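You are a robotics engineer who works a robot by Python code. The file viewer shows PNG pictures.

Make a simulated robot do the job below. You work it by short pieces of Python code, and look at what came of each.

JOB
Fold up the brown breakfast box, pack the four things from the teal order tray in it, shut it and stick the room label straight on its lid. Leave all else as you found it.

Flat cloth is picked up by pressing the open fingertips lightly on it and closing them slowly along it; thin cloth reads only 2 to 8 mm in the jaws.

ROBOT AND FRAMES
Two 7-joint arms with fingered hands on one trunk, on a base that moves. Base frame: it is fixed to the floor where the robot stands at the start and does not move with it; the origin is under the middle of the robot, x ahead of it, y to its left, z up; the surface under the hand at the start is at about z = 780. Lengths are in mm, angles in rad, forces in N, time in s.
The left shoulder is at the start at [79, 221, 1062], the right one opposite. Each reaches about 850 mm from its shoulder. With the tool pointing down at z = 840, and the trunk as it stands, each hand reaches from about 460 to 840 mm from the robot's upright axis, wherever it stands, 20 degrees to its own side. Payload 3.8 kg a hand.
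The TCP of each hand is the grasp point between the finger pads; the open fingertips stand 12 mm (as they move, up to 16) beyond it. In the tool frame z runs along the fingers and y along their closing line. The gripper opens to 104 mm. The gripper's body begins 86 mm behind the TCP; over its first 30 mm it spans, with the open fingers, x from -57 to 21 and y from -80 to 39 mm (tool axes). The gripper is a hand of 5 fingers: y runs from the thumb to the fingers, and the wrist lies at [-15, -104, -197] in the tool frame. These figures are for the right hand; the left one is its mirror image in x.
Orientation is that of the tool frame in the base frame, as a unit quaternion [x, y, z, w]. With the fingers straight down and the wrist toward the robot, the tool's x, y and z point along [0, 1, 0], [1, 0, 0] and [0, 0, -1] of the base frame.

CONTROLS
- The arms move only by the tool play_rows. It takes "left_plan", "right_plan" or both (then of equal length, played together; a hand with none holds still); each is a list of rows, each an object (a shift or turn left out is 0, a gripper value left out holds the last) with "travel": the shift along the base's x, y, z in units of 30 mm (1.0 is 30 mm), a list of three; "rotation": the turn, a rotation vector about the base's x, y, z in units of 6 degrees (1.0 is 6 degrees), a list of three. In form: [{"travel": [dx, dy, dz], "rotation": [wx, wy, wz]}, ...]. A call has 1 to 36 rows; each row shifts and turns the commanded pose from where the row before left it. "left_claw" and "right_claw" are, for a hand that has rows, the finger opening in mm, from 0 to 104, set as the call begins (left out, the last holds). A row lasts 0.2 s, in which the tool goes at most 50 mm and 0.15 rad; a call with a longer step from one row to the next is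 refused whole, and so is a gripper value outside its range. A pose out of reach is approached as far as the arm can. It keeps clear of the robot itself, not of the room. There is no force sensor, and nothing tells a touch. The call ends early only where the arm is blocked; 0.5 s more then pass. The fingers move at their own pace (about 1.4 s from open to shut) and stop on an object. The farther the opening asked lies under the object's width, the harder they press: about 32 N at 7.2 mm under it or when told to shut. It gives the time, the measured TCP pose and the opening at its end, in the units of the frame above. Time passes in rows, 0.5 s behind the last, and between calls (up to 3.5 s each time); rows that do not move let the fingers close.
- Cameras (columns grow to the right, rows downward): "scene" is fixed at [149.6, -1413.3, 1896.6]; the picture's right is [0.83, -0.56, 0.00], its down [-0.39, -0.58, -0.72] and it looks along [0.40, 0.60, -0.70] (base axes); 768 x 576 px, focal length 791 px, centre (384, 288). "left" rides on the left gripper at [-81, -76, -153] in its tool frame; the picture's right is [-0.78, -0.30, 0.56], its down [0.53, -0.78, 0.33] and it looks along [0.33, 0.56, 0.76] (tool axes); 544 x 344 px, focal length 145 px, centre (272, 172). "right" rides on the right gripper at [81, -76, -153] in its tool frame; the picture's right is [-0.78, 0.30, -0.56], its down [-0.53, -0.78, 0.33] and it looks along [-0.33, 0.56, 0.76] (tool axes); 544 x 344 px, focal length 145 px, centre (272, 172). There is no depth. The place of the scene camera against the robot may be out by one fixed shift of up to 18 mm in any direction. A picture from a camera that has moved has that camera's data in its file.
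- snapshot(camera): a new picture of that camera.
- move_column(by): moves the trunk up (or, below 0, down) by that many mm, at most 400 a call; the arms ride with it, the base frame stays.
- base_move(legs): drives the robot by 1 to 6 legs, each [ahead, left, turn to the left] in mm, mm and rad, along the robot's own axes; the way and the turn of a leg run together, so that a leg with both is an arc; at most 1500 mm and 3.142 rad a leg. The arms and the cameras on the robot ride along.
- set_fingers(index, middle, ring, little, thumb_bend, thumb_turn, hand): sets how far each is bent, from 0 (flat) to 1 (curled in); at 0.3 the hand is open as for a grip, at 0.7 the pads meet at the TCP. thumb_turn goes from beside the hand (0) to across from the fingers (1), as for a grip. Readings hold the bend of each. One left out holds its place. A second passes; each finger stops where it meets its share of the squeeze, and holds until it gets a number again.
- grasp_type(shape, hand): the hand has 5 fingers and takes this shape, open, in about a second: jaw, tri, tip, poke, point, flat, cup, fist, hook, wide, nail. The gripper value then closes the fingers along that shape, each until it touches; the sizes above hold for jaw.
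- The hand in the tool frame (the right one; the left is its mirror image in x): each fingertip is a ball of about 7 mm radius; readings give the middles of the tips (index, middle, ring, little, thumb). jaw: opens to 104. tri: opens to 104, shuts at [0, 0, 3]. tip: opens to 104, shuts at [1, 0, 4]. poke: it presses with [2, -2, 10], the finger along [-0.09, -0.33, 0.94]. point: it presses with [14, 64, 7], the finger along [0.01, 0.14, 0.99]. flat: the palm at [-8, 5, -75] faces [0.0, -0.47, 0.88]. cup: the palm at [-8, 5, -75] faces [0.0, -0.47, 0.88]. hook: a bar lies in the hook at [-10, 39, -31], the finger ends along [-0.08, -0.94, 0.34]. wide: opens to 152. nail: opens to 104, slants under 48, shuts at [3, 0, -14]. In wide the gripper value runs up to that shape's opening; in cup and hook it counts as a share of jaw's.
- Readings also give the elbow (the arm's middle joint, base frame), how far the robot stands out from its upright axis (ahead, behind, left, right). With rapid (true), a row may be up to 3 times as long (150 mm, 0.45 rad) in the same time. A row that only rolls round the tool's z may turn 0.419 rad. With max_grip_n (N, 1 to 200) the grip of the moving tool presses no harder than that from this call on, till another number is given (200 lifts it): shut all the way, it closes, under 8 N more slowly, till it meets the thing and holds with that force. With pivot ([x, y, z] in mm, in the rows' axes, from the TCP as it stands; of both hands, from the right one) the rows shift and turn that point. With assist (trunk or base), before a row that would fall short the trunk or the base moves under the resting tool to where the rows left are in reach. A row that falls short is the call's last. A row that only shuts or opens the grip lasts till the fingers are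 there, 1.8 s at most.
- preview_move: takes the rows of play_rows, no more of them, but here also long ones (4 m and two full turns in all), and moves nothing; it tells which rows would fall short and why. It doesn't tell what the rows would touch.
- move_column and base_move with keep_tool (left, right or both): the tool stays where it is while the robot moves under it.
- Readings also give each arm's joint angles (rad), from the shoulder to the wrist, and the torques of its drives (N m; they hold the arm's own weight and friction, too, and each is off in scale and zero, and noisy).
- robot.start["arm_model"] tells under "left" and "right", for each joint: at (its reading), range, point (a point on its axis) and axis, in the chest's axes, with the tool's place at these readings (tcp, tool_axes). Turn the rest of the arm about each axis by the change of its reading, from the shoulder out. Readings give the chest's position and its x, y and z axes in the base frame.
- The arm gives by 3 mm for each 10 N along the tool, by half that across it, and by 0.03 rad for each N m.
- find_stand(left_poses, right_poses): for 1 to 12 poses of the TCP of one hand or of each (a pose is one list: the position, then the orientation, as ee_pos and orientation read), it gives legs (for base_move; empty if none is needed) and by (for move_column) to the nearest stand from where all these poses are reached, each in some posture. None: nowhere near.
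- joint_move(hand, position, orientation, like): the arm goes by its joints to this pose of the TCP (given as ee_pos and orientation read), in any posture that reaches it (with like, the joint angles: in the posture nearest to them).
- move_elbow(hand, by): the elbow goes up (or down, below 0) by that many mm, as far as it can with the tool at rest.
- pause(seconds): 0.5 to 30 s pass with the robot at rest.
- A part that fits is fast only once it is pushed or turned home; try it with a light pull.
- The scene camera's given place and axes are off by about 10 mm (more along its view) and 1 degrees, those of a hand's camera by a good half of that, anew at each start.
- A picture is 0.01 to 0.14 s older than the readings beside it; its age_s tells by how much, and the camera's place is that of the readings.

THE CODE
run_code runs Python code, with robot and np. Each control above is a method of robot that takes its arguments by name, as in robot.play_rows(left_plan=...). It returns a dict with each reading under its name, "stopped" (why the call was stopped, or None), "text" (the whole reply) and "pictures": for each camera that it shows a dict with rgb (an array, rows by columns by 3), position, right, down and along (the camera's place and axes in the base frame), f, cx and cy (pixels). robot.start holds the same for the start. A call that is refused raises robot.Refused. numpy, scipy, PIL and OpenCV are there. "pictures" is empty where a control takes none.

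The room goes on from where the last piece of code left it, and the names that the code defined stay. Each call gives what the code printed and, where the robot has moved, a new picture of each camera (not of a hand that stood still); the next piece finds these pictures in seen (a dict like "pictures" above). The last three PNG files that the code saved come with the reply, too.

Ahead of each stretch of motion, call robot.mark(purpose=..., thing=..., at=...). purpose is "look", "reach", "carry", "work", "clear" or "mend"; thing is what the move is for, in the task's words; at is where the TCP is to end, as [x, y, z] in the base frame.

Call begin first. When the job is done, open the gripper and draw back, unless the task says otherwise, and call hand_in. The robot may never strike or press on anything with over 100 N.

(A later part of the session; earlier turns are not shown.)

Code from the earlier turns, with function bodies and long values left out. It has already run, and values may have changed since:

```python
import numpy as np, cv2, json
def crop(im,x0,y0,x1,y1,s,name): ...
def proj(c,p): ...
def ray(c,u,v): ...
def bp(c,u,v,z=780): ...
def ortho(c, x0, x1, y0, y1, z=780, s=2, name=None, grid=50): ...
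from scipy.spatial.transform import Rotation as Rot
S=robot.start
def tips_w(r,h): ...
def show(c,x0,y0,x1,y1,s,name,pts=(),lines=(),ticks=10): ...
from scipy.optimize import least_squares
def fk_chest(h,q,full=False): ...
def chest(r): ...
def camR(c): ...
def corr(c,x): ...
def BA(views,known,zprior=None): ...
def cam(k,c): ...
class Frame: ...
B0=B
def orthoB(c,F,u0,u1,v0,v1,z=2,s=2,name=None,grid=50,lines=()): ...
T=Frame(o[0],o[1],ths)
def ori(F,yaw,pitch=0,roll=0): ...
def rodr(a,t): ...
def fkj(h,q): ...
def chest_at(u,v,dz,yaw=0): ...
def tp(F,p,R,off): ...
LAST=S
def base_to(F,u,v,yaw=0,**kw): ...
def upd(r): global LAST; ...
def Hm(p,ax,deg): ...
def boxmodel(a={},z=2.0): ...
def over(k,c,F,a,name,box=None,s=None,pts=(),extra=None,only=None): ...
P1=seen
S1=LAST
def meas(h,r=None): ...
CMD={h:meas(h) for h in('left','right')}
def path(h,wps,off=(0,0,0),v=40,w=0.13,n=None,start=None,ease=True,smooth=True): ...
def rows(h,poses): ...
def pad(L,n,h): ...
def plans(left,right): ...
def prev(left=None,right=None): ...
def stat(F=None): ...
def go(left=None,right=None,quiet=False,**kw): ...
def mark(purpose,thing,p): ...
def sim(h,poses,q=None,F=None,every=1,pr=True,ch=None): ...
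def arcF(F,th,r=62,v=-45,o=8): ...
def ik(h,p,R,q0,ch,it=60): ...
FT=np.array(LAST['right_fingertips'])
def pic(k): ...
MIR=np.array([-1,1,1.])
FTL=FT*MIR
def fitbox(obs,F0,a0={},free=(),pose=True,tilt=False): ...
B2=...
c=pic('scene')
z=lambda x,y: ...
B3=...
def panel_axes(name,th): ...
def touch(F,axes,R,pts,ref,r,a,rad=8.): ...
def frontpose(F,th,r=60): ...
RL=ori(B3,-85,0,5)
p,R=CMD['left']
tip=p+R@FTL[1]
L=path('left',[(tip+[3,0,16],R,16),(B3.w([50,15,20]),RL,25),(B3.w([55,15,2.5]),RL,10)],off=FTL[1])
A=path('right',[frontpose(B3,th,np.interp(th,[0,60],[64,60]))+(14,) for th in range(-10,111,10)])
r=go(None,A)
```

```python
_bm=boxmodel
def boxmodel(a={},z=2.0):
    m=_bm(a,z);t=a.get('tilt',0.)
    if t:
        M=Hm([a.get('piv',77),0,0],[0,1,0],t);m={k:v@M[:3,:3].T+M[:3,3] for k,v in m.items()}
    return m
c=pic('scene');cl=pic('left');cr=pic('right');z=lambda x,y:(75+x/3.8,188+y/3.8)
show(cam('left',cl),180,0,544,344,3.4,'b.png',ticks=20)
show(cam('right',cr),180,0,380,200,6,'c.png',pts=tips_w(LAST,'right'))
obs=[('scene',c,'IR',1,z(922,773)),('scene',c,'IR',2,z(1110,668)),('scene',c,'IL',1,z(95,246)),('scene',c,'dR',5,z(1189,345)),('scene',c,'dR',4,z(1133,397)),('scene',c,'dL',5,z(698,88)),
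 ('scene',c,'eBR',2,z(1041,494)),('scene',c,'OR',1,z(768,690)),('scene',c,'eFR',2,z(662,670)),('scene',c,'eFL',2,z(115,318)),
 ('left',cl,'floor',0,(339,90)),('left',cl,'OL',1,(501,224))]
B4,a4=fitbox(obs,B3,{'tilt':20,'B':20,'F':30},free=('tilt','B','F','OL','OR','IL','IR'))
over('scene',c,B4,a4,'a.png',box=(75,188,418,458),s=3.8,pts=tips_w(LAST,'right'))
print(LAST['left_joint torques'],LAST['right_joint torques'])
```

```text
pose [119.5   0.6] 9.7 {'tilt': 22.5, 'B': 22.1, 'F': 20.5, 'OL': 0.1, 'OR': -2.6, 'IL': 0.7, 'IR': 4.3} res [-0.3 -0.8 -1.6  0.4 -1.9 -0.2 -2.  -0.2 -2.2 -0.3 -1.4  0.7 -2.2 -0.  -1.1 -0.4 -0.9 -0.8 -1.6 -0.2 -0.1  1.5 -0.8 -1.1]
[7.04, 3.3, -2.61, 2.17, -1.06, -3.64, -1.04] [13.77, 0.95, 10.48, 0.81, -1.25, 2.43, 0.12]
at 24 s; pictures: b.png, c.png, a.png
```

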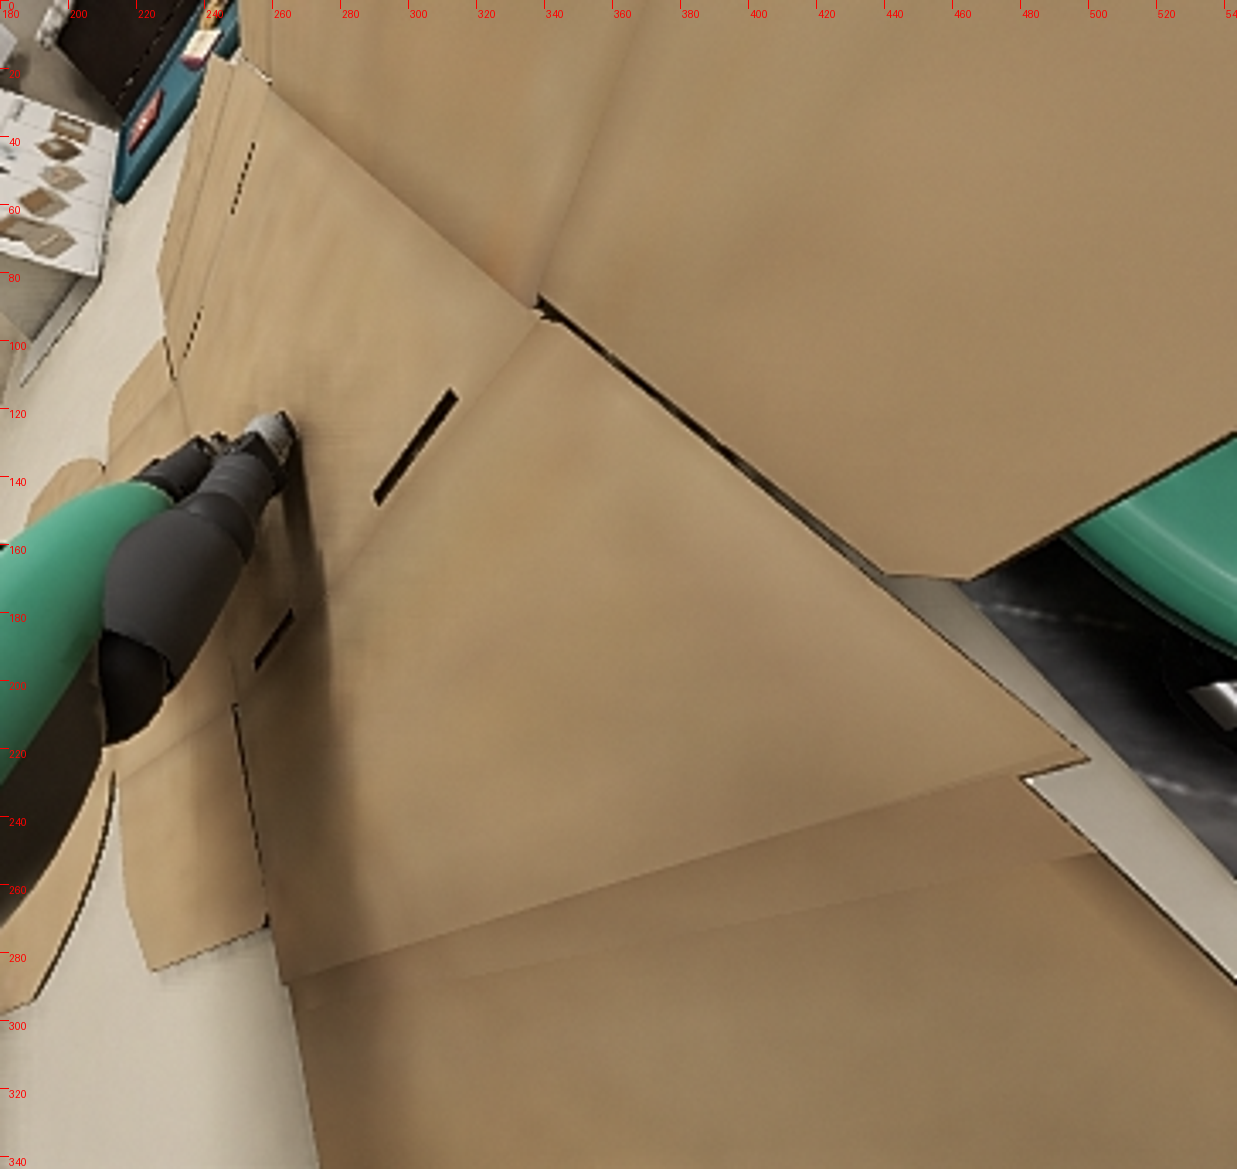

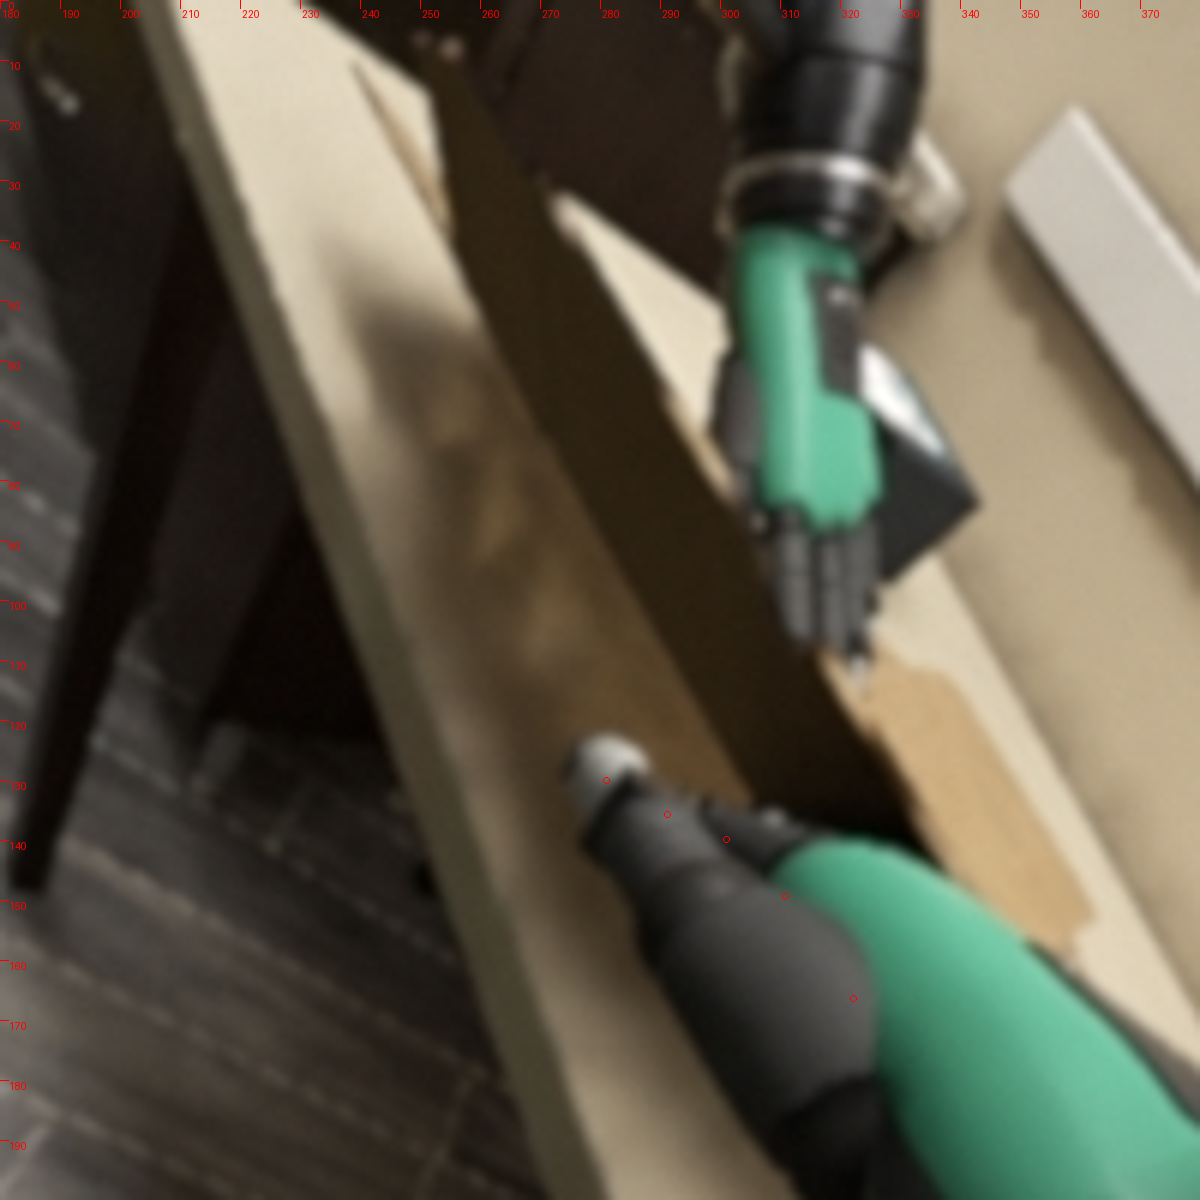

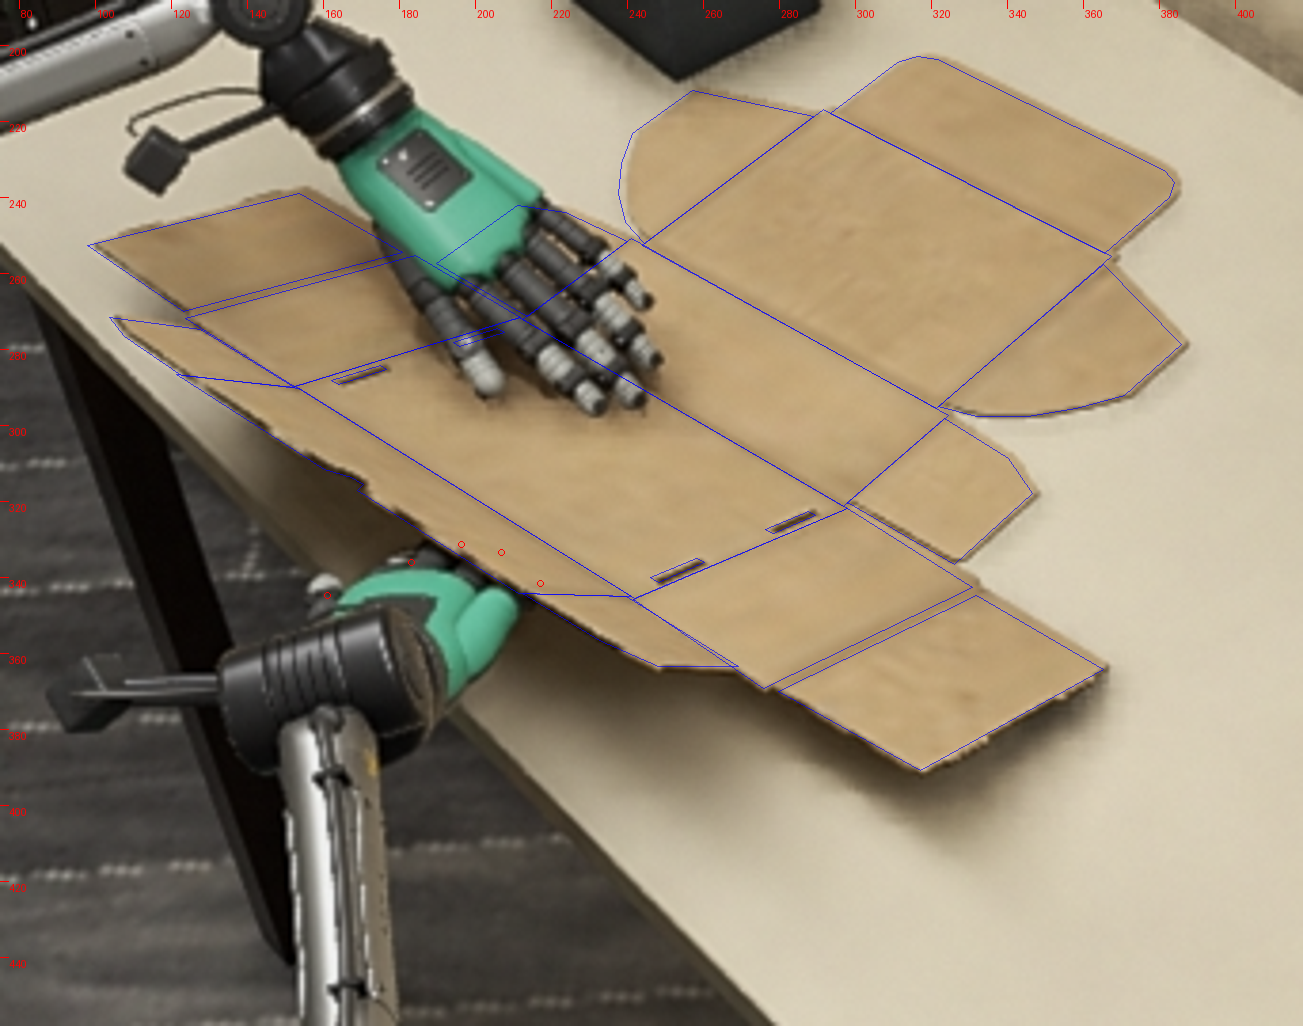

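```python
MCP=np.array([[7,25,-77],[-11,28,-77],[-29,24,-78],[-44,14,-80.]]);FLEN=np.array([89,98,92,77.])
def handspheres(h,tips=None):
    mir=MIR if h=='left' else np.ones(3)
    tips=np.array(LAST[h+'_fingertips'] if tips is None else tips)*mir
    Sx=[]
    for i in range(4):
        d=tips[i]-MCP[i];ch=np.linalg.norm(d);bul=np.sqrt(max(FLEN[i]**2-ch**2,0)*3/16)
        n=np.array([0,d[2],-d[1]]);n/=np.linalg.norm(n)
        for s in np.linspace(0,1,8): Sx.append((('idx','mid','ring','lit')[i]+('T' if s==1 else ''),MCP[i]+d*s+n*bul*4*s*(1-s),10.5-3.5*s))
    tb=np.array([8,-50,-100.])
    for s in np.linspace(0,1,8): Sx.append(('th'+('T' if s==1 else ''),tb+(tips[4]-tb)*s,np.interp(s,[0,.35,.6,1],[17,15,10,8])))
    for s in np.linspace(0,1,6):
        c=np.array([0,-50,-124.])*(1-s)+np.array([0,18,-84.])*s
        for x in np.linspace(-40+8*(1-s),6,4): Sx.append(('palm',c+[x,0,0],17-3*s))
    Sx+= [('flange',np.array([-15,-68,-149.]),34),('wrist',np.array([-15,-86,-173.]),36),('wrist',np.array([-15,-104,-197.]),36),('wrist',np.array([-45,-104,-197.]),30),('wrist',np.array([15,-104,-197.]),30),('cam',np.array([85,-83,-162.]),21),('cam',np.array([50,-88,-170.]),8)]
    return [n for n,_,_ in Sx],np.array([p*mir for _,p,_ in Sx]),np.array([r for _,_,r in Sx])
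def polydist(Pw,poly):
    V=poly[:-1];c=V.mean(0);u,s,vt=np.linalg.svd(V-c);e=vt[:2];n=vt[2]
    q=(Pw-c)@e.T;hh=(Pw-c)@n;Q=((V-c)@e.T).astype(np.float32)
    d2=np.array([max(0,-cv2.pointPolygonTest(Q,(float(a),float(b)),True)) for a,b in q])
    return np.hypot(d2,hh)
def clear(h,pose,F,a,tips=None,lim=12,skip=(),table=True):
    nm,C,rr=handspheres(h,tips);Pw=pose[0]+C@pose[1].T;m=boxmodel(a,z=1.0);out={}
    for k,v in m.items():
        if k.startswith('slot') or k in skip: continue
        d=polydist(Pw,F.w(v))-rr-0.75
        for n,x in zip(nm,d):
            if x<lim: out[(n,k)]=min(out.get((n,k),99),x)
    if table:
        l=T.l(Pw);d=np.where(l[:,0]>0,l[:,2],np.hypot(l[:,0],np.maximum(l[:,2],0)))-rr
        for n,x in zip(nm,d):
            if x<min(lim,6): out[(n,'table')]=min(out.get((n,'table'),99),x)
    return ' '.join('%s/%s:%.0f'%(n,k,x) for (n,k),x in sorted(out.items(),key=lambda t:t[1])[:8])
def handhand(pl,pr,tl=None,tr=None):
    n1,C1,r1=handspheres('left',tl);n2,C2,r2=handspheres('right',tr)
    D=np.linalg.norm((pl[0]+C1@pl[1].T)[:,None]-(pr[0]+C2@pr[1].T)[None],axis=2)-r1[:,None]-r2[None]
    i,j=np.unravel_index(D.argmin(),D.shape);return '%s/%s:%.0f'%(n1[i],n2[j],D.min())
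def circles(cc,h,pose=None,tips=None):
    pose=pose or meas(h);nm,C,rr=handspheres(h,tips);t=np.linspace(0,2*np.pi,17)
    return [p+r*(np.outer(np.cos(t),cc['right'])+np.outer(np.sin(t),cc['down'])) for p,r in zip(pose[0]+C@pose[1].T,rr)]
cc=cam('scene',c);show(cc,70,160,290,420,4.5,'a.png',lines=circles(cc,'left')+circles(cc,'right'))
cc=cam('scene',P1['scene']);show(cc,90,130,330,460,3.8,'b.png',lines=circles(cc,'left',meas('left',S1),S1['left_fingertips'])+circles(cc,'right',meas('right',S1),S1['right_fingertips']))
print(clear('left',meas('left'),B4,a4));print(clear('right',meas('right'),B4,a4))
```

```text
idxT/floor:-2 midT/floor:-1 thT/floor:1 idx/floor:6 th/floor:8 mid/floor:8
palm/F:0 lit/F:1 ring/F:1 litT/F:4 ringT/F:4 palm/eFR:6 ringT/floor:7 mid/F:8
at 24 s; pictures: a.png, b.png
```

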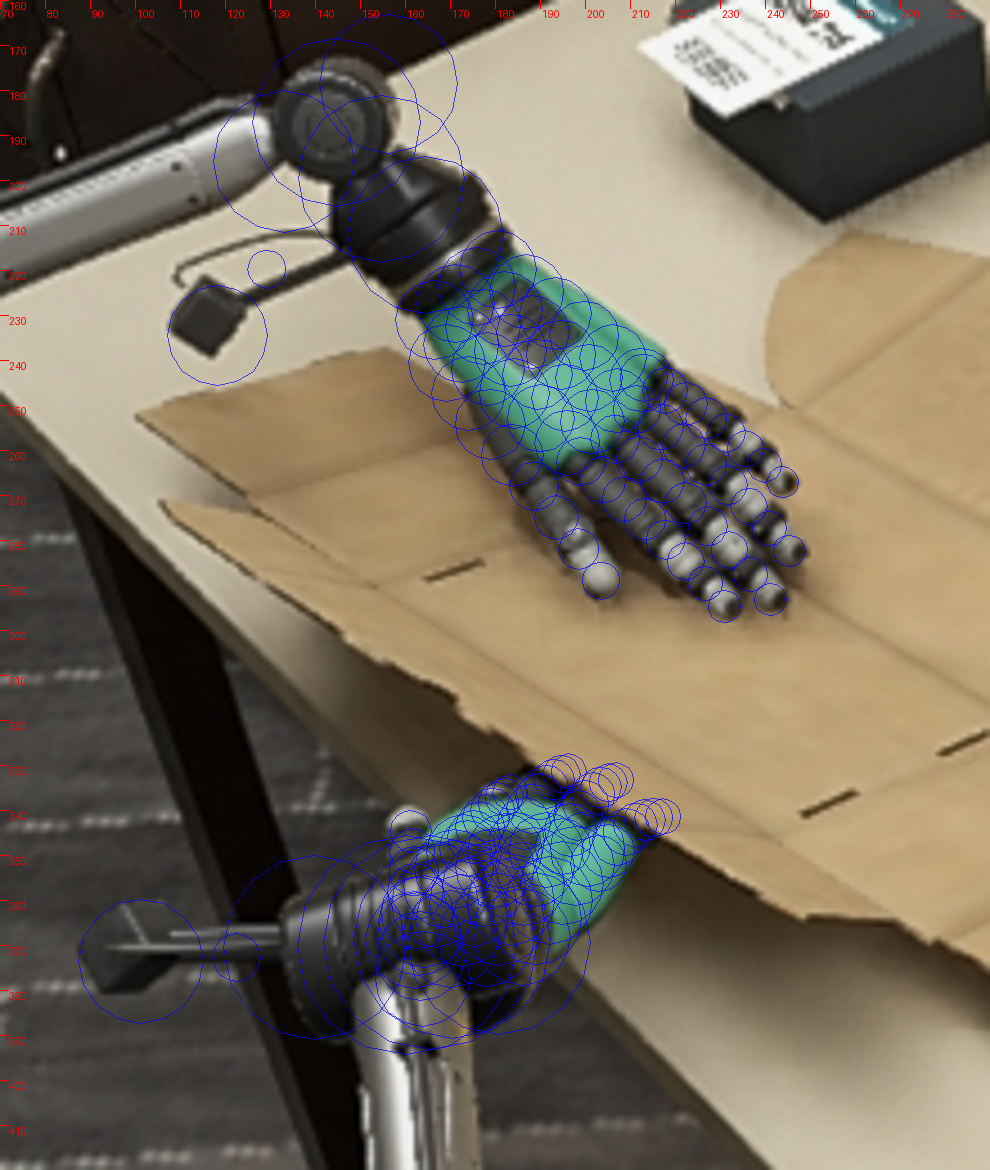

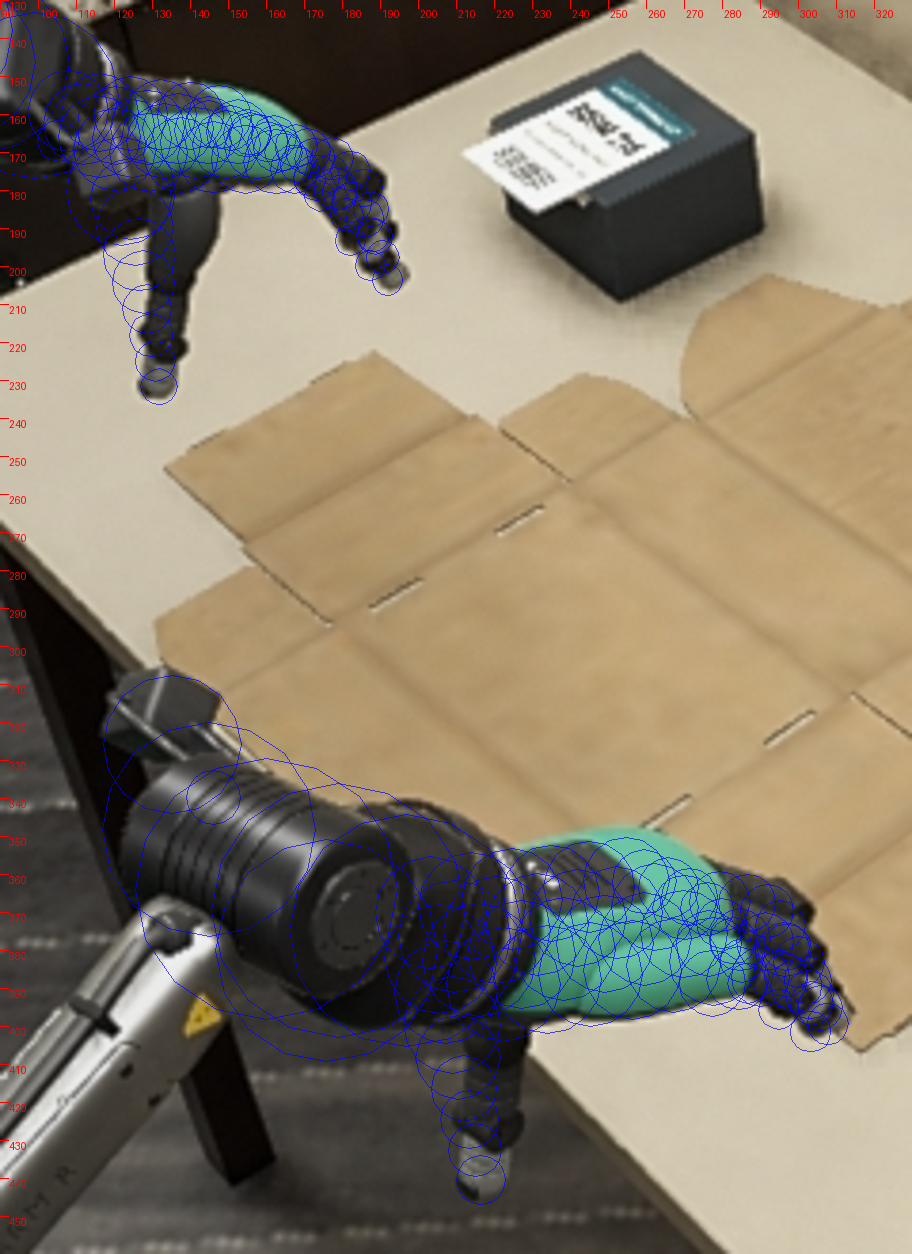

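```python
import inspect
_hs=handspheres
def handspheres(h,tips=None):
    n,C,r=_hs(h,tips);C=C.copy();mir=MIR if h=='left' else np.ones(3)
    tp_=np.array(LAST[h+'_fingertips'] if tips is None else tips)[4];tb=np.array([6,-32,-92.])*mir
    i=[k for k,a in enumerate(n) if a.startswith('th')]
    C[i]=[tb+(tp_-tb)*s for s in np.linspace(0,1,8)]
    for k,a in enumerate(n):
        if a=='palm': C[k]+=[0,2,-4]
    return n,C,r
RL=ori(B4,-88,0,3)
tgt=B4.w([126,5,4])
for t in(22,45,50):
    print(t,clear('left',(tgt+[0,0,5]-RL@FTL[1],RL),B4,{'tilt':t,'B':t,'F':20},FTL,lim=25))
p,R=CMD['left'];tip=p+R@FTL[1]
L=path('left',[(tip+T.R@[10,0,52],R,22),(tgt+[0,0,54],RL,25)],off=FTL[1])
sim('left',L+[(tgt-RL@FTL[1],RL)],every=3);prev(L+path('left',[(tgt,RL)],off=FTL[1],start=L[-1]))
```

```text
22 midT/B:0 idxT/B:2 midT/table:2 idxT/table:3 ringT/B:7 mid/B:10 idx/B:11 ringT/lid:11
45 midT/B:1 idxT/B:2 midT/table:2 idxT/table:3 ringT/B:7 mid/B:10 idx/B:11 thT/floor:11
50 midT/B:1 idxT/B:2 midT/table:2 idxT/table:3 ringT/B:7 thT/floor:9 mid/B:11 idx/B:11
1 0.0 [ 1.19  0.49 -0.74  1.21  1.38 -1.36 -1.04] mg 0.65 j 6 elb [-181.  338.  145.] wr [126. 228. 193.]
4 0.0 [ 1.29  0.46 -0.76  1.15  1.4  -1.41 -1.02] mg 0.6 j 6 elb [-166.  331.  168.] wr [140. 228. 234.]
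7 0.0 [ 1.5   0.26 -0.79  0.63  1.41 -1.4  -1.2 ] mg 0.59 j 4 elb [-131.  274.  216.] wr [195. 232. 236.]
8 0.0 [ 1.46  0.22 -0.79  0.52  1.41 -1.32 -1.31] mg 0.48 j 4 elb [-132.  262.  202.] wr [195. 232. 182.]
every row is in reach
left fingertips at the last pose, as now bent (base frame): [[577.0, -327.0, 790.0], [597.0, -326.0, 783.0], [615.0, -312.0, 790.0], [627.0, -284.0, 804.0], [534.0, -301.0, 811.0]]
at 24 s; pictures: scene
```

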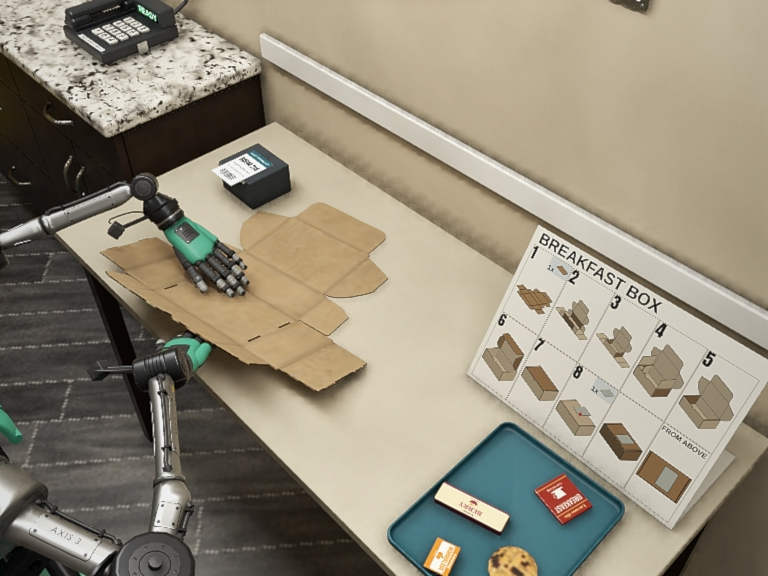

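```python
mark('mend','back wall of the box',tgt-RL@FTL[1])
r=go(L)
over('scene',pic('scene'),B4,a4,'a.png',box=(75,188,418,458),s=3.8)
over('left',pic('left'),B4,a4,'b.png',box=(180,0,544,344),s=3.4)
```

```text
left tcp [211.2 128.   39.8] err [-0.6 -0.5  1.3] rot [0.  0.2 0.1] w 95.9 bend [0.0, 0.0, 0.0, 0.01, 0.7, 0.0] 
   q [1.487, 0.25, -0.733, 0.642, 1.354, -1.417, -1.197] elb [-132.  272.  209.] 
   tips [[217.9, 31.3, 64.6], [242.2, 26.1, 59.4], [262.1, 39.8, 65.5], [279.1, 65.1, 79.2], [179.9, 63.8, 83.9]]
right tcp [ -34.8 -105.3   28.1] err [ 0.3 -0.7  0.6] rot [-0.1 -0.2  0. ] w 0.0 bend [0.01, 0.0, 0.0, 0.0, 0.7, 0.0] 
   q [1.152, 1.155, -1.105, 2.288, 1.094, -0.909, 0.278] elb [-287. -480.  205.] 
   tips [[17.9, -29.2, 57.7], [42.0, -34.6, 56.4], [52.2, -54.5, 60.6], [54.0, -87.4, 72.3], [-30.1, -40.1, 79.7]]
at 26 s; pictures: scene, right, left, a.png, b.png
```

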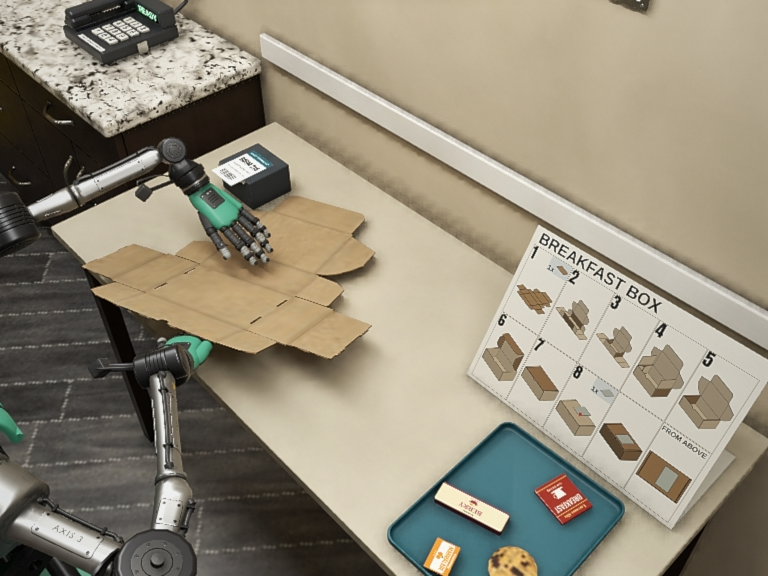

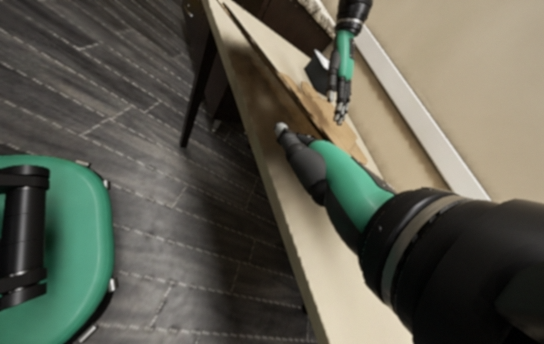

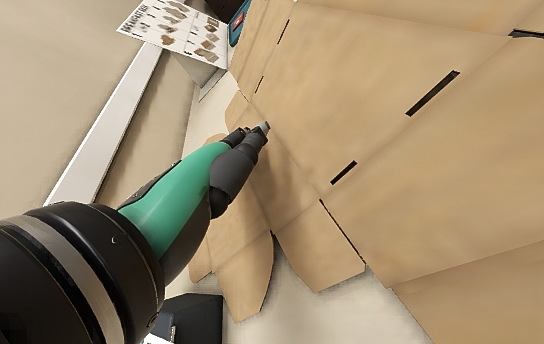

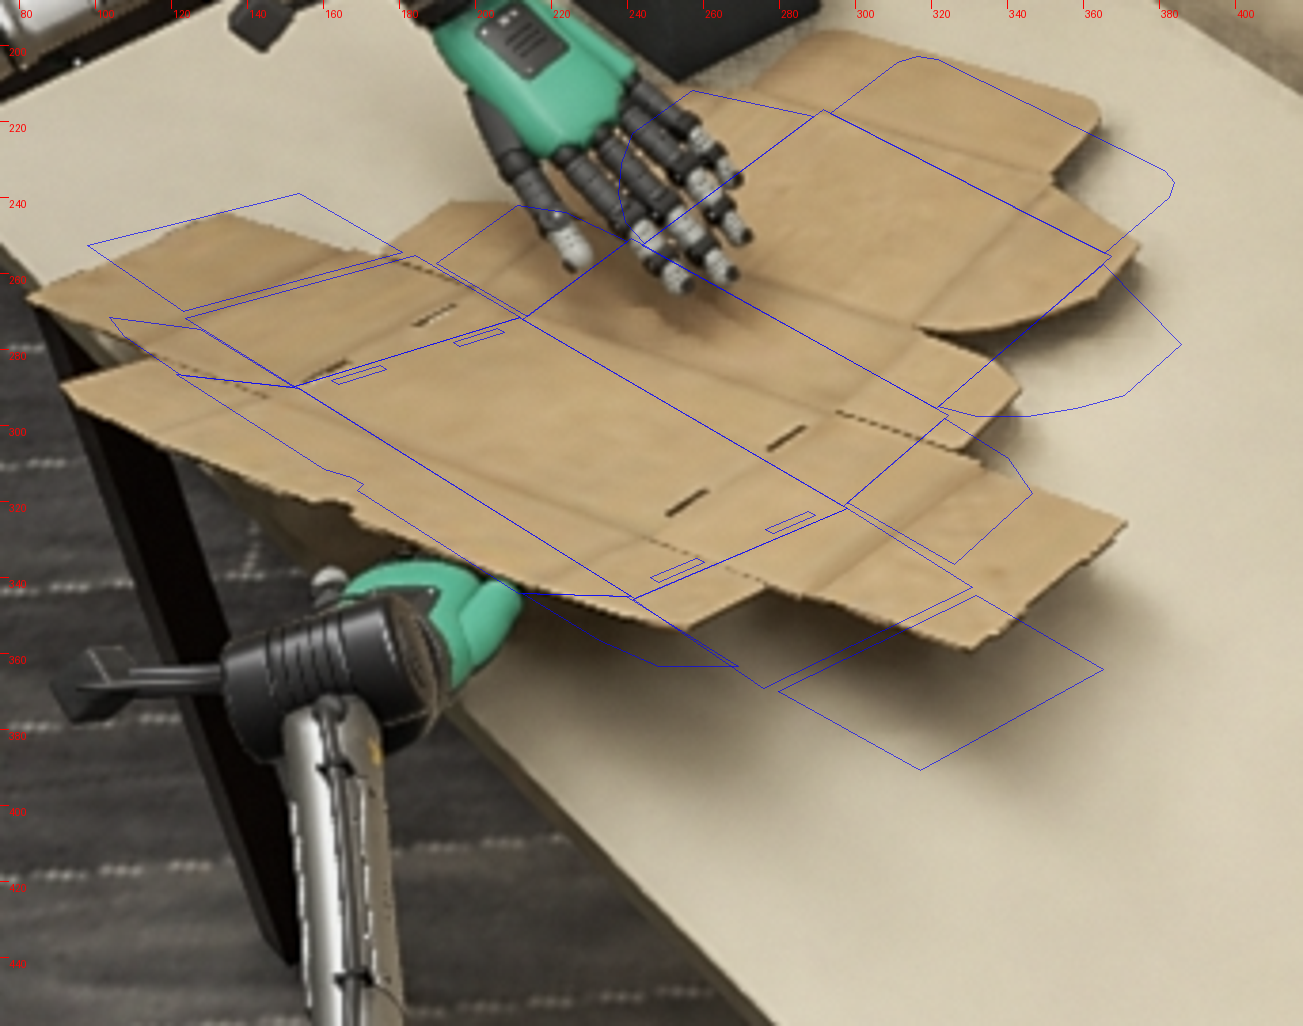

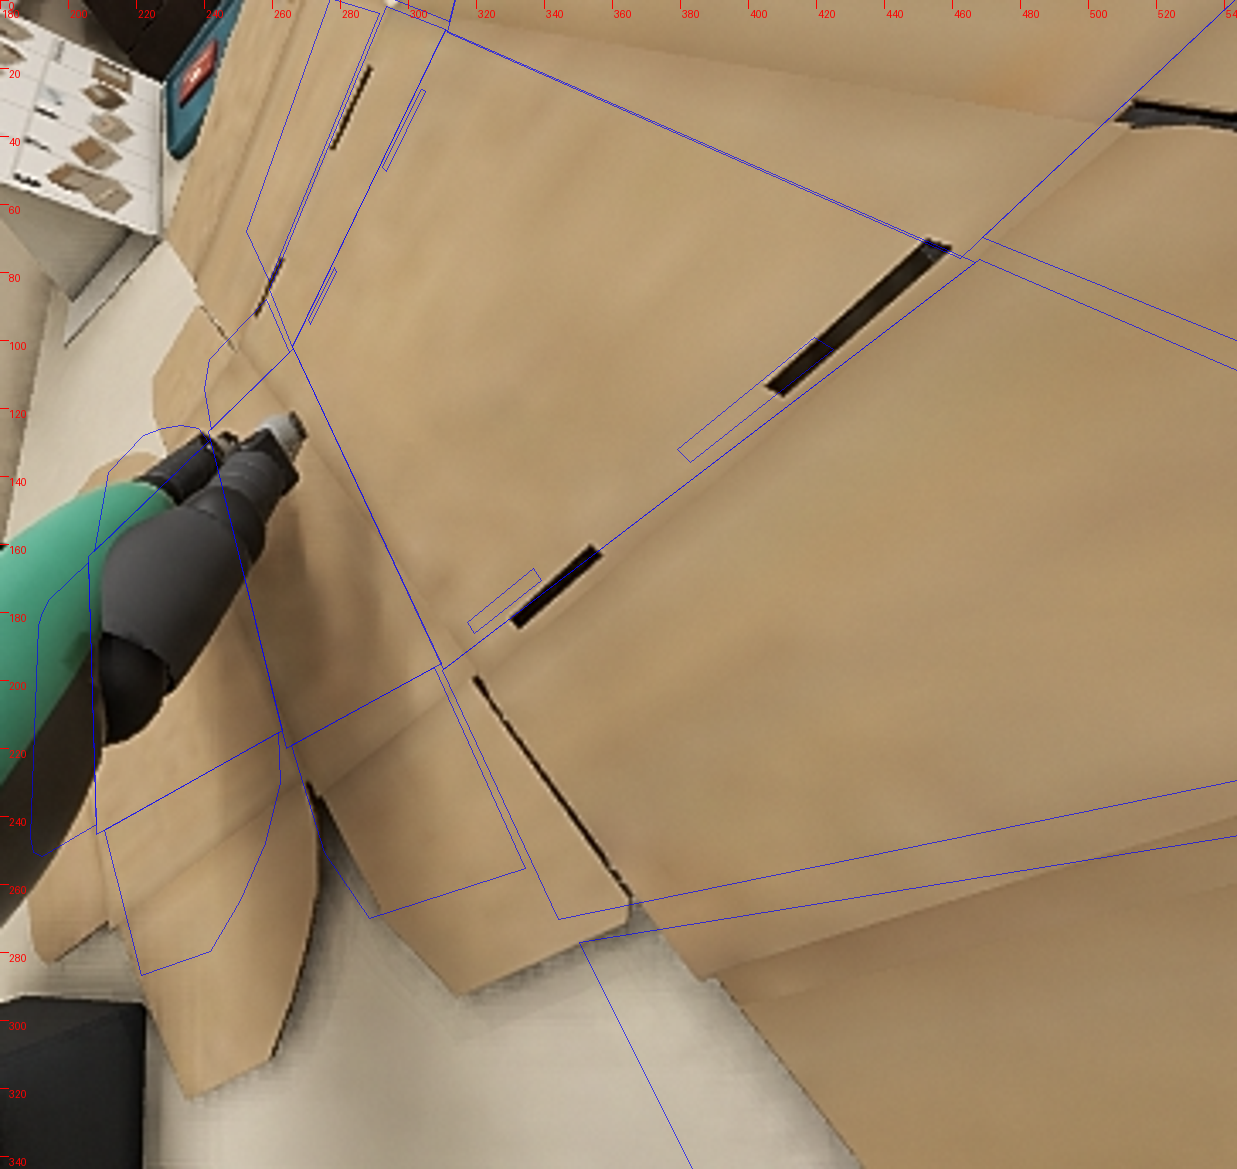

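```python
def frame6(x):
    F=Frame(0,0,T.th+np.radians(x[2]));F.o=T.w([x[0],x[1],x[3]]);F.R=F.R@Rot.from_euler('yx',[x[4],x[5]],degrees=True).as_matrix();return F
def fit6(obs,x6,a0={},free=(),wp=0.003):
    x0=np.r_[x6,[a0.get(k,0.) for k in free]]
    def un(x):
        a=dict(a0);a.update(zip(free,x[6:]));return frame6(x),a
    def f(x):
        F,a=un(x);m=boxmodel(a)
        return np.concatenate([proj(cam(k,c),F.w(m[n][i] if np.ndim(i)==0 else m[n][list(i)].mean(0)))-uv for k,c,n,i,uv in obs]+[(x-x0)*wp])
    s=least_squares(f,x0,loss='soft_l1');F,a=un(s.x)
    print('u v yaw z pitch roll',s.x[:6].round(1),{k:round(float(v),1) for k,v in a.items()},'res',s.fun[:2*len(obs)].round(1))
    return F,a
c=pic('scene');cl=pic('left');z=lambda x,y:(75+x/3.8,188+y/3.8);zl=lambda x,y:(180+x/3.4,y/3.4);al=(0,1,2,3)
obs=[('scene',c,'IR',1,z(971,651)),('scene',c,'IR',2,z(1128,523)),('scene',c,'IL',1,z(25,298)),('scene',c,'IL',2,z(230,212)),('scene',c,'dR',5,z(1140,244)),('scene',c,'dR',4,z(1100,296)),
 ('scene',c,'eBR',2,z(1021,391)),('scene',c,'eFR',2,z(686,630)),('scene',c,'eFL',2,z(60,386)),('scene',c,'slotR41',al,z(786,438)),('scene',c,'slotR-41',al,z(687,503)),('scene',c,'slotL41',al,z(435,315)),
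 ('scene',c,'tuck',7,z(1052,174)),('scene',c,'tuck',5,z(1098,104)),('scene',c,'tuck',2,z(822,31)),('scene',c,'eBL',2,z(452,201)),
 ('left',cl,'slotL41',al,zl(556,587)),('left',cl,'slotL-41',al,zl(855,320)),('left',cl,'slotR-41',al,zl(351,107)),('left',cl,'eBL',2,zl(460,996)),('left',cl,'dL',5,zl(190,1099)),('left',cl,'dL',4,zl(272,1057)),('left',cl,'OL',2,zl(700,979))]
B5,a5=fit6(obs,[110,0,20,50,10,0],{},free=('B','F','lid','tuck','OL','OR'))
over('scene',c,B5,a5,'a.png',box=(75,188,418,458),s=3.8,pts=tips_w(LAST,'right'))
for k,v in boxmodel(a5).items():
    if k in('floor','B','F','dL','tuck','IL'): print(k,T.l(B5.w(v[:-1])).round().tolist())
print(clear('right',meas('right'),B5,a5))
disp=[B0.w(p) for p in([198,219,0],[304,213,0],[203,335,0])];print('dispenser',T.l(disp).round())
```

```text
u v yaw z pitch roll [124.1  10.2  18.4  52.8  17.7  -4. ] {'B': 9.2, 'F': 8.5, 'lid': 6.4, 'tuck': -1.4, 'OL': 0.2, 'OR': -0.1} res [ 0.  -0.1 -0.8  0.1 -0.5  0.3 -2.4  0.2 -0.9 -0.1 -2.4  0.  -0.3 -0.1  0.6 -0.5  0.3  0.7 -0.1  0.6 -0.2  0.7 -0.2  0.9 -2.4  0.1 -0.   0.7 -0.3 -0.6 -0.9
  0.8 -1.2  1.3 -0.1 -0.4 -0.4 -0.3 -0.7 -0.2 -0.  -0.4 -0.4 -0.  -0.9  0.3]
floor [[17.0, 101.0, 70.0], [158.0, 144.0, 23.0], [232.0, -80.0, 39.0], [92.0, -123.0, 86.0]]
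F [[18.0, 98.0, 70.0], [-53.0, 77.0, 106.0], [-20.0, -22.0, 114.0], [-9.0, -26.0, 109.0], [-6.0, -33.0, 110.0], [-13.0, -43.0, 115.0], [19.0, -142.0, 123.0], [91.0, -120.0, 86.0]]
B [[158.0, 141.0, 23.0], [236.0, 166.0, 11.0], [309.0, -52.0, 27.0], [231.0, -77.0, 39.0]]
tuck [[383.0, 200.0, 6.0], [440.0, 219.0, 3.0], [453.0, 217.0, 2.0], [461.0, 208.0, 3.0], [515.0, 47.0, 15.0], [514.0, 36.0, 16.0], [504.0, 27.0, 17.0], [447.0, 8.0, 21.0]]
dL [[241.0, 159.0, 12.0], [240.0, 181.0, 10.0], [248.0, 206.0, 8.0], [262.0, 228.0, 6.0], [280.0, 248.0, 4.0], [327.0, 264.0, 2.0], [374.0, 203.0, 6.0]]
IL [[-8.0, 186.0, 63.0], [-30.0, 264.0, 57.0], [98.0, 303.0, 14.0], [127.0, 227.0, 18.0]]
palm/F:-5 lit/F:1 ring/F:4 mid/F:5 palm/eFR:12 litT/F:12
dispenser [[359. 234.   0.]
 [466. 232.   0.]
 [360. 350.   0.]]
at 26 s; pictures: a.png
```

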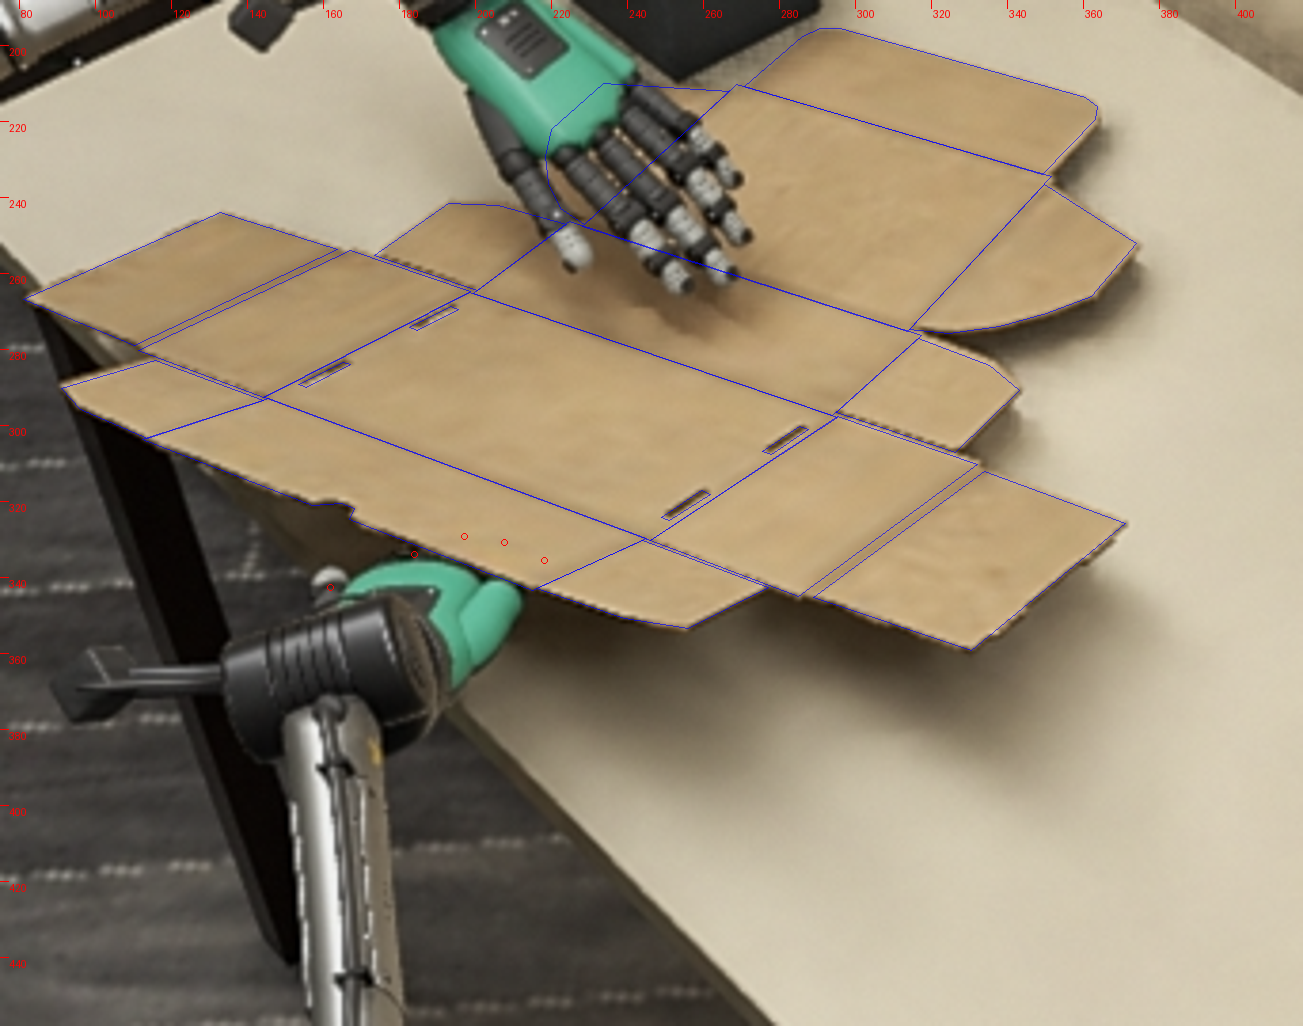

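```python
B6=Frame(*T.w([120,8,0])[:2],T.th+np.radians(18))
def frontpose(F,th,r=60,v=-20):
    R=ori(F,np.interp(th,[0,90],[42,36]),np.interp(th,[0,90,130],[22,10,0]))
    return touch(F,panel_axes('F',th),R,FT[:4],FT[2],r,v)
for th in(22,60,90,130):
    p,R=frontpose(B6,th);print(th,T.l(p+FT@R.T).round().tolist(),clear('right',(p,R),B6,{'F':th},FT,lim=6))
Rr=path('right',[frontpose(B6,24)],v=14)
A=path('right',[frontpose(B6,th)+(14,) for th in range(30,131,10)],start=Rr[-1])
RLj=ori(B6,-88)
L=path('left',[(B6.w([14,20,85]),RLj)],v=25,n=len(Rr))
sim('right',Rr+A,every=3);prev(L,Rr+A)
JT=np.array(S['left_fingertips'])
for th in(110,120,130,140): print(th,clear('left',(B6.w([10,20,13]),RLj),B6,{'F':th},JT,skip=('floor',),table=False),handhand((B6.w([10,20,13]),RLj),frontpose(B6,th),JT,FT))
```

```text
22 [[-42.0, -32.0, 12.0], [-17.0, -33.0, 14.0], [-3.0, -53.0, 16.0], [1.0, -86.0, 17.0], [-89.0, -55.0, 24.0]] ring/F:-4 lit/F:-2 ringT/F:0 mid/F:1 litT/F:2 midT/F:5
60 [[-21.0, -24.0, 45.0], [4.0, -26.0, 46.0], [18.0, -46.0, 49.0], [20.0, -79.0, 52.0], [-68.0, -43.0, 61.0]] ringT/F:0 ring/F:4 litT/F:6
90 [[7.0, -14.0, 58.0], [32.0, -17.0, 57.0], [45.0, -37.0, 61.0], [47.0, -70.0, 66.0], [-40.0, -31.0, 76.0]] ringT/F:0
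130 [[45.0, -2.0, 49.0], [70.0, -5.0, 47.0], [84.0, -25.0, 52.0], [86.0, -56.0, 62.0], [0.0, -15.0, 75.0]] ringT/F:0 midT/F:2
1 0.0 [ 1.13  1.18 -1.11  2.3   1.09 -0.86  0.26] mg 0.22 j 4 elb [-294. -482.  208.] wr [-108. -210.  207.]
4 0.0 [ 1.    1.29 -1.16  2.32  1.07 -0.57  0.12] mg 0.2 j 4 elb [-325. -495.  213.] wr [-131. -234.  159.]
7 0.0 [ 0.92  1.34 -1.23  2.29  1.14 -0.33 -0.09] mg 0.22 j 4 elb [-341. -500.  217.] wr [-148. -254.  117.]
10 0.0 [ 0.99  1.31 -1.15  2.33  1.12 -0.53  0.05] mg 0.18 j 4 elb [-330. -497.  217.] wr [-135. -238.  160.]
13 0.0 [ 1.11  1.16 -1.1   2.26  1.14 -0.79  0.14] mg 0.25 j 4 elb [-291. -479.  202.] wr [-101. -210.  199.]
16 0.0 [ 1.24  0.95 -1.12  2.08  1.21 -1.06  0.11] mg 0.43 j 4 elb [-240. -445.  192.] wr [ -50. -178.  225.]
every row is in reach
left fingertips at the last pose, as now bent (base frame): [[519.0, -432.0, 891.0], [543.0, -430.0, 885.0], [559.0, -411.0, 890.0], [567.0, -381.0, 902.0], [474.0, -411.0, 913.0]]
right fingertips at the last pose, as now bent (base frame): [[407.0, -387.0, 829.0], [432.0, -386.0, 827.0], [447.0, -403.0, 832.0], [457.0, -433.0, 845.0], [364.0, -407.0, 855.0]]
110  idx/ringT:53
120  idx/ringT:44
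130  idx/ringT:35
140 th/F:7 idx/F:10 idx/ringT:28
at 26 s; pictures: scene
```

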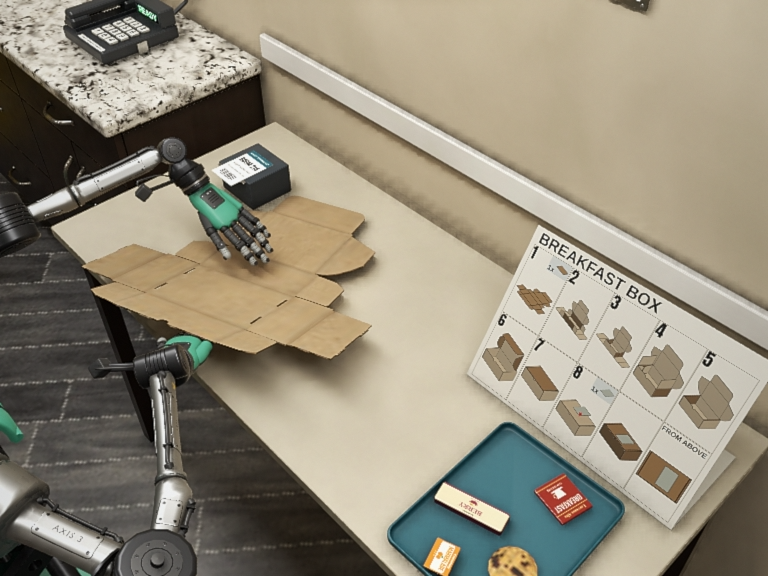

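```python
L=path('left',[(B6.w([12,30,66]),RLj)],v=25,n=len(Rr))
mark('mend','brown breakfast box',B6.w([10,20,10]))
go(L,Rr,quiet=True)
r=upd(robot.grasp_type(shape='jaw',hand='left'));stat()
c=pic('scene');cl=pic('left')
over('scene',c,B6,{'F':15},'a.png',box=(75,188,418,458),s=3.8)
over('left',cl,B6,{'F':15},'b.png',box=(180,0,544,344),s=3.4)
```

```text
left tcp [122.7  42.2  66. ] err [0.6 2.  0. ] rot [0.1 0.2 0. ] w 97.6 bend [0.3, 0.29, 0.28, 0.25, 0.11, 0.9] 
   q [1.281, 0.403, -0.787, 1.381, 1.276, -1.396, -0.532] elb [-158.  316.  159.] 
   tips [[137.5, -16.9, 63.1], [154.4, -11.2, 61.7], [169.8, -7.3, 65.9], [184.2, 1.6, 86.1], [97.3, 90.7, 62.5]]
right tcp [ -74.7 -108.2  -35.7] err [ 0.7 -0.7  0.7] rot [-0.3  0.2 -0. ] w 0.0 bend [0.01, 0.0, 0.0, 0.0, 0.7, 0.0] 
   q [0.92, 1.339, -1.222, 2.295, 1.14, -0.344, -0.082] elb [-339. -502.  215.] 
   tips [[-40.5, -32.2, 14.4], [-15.8, -33.4, 15.8], [-3.1, -52.9, 18.4], [3.7, -85.2, 22.2], [-87.9, -54.6, 26.7]]
at 28 s; pictures: scene, right, left, a.png, b.png
```

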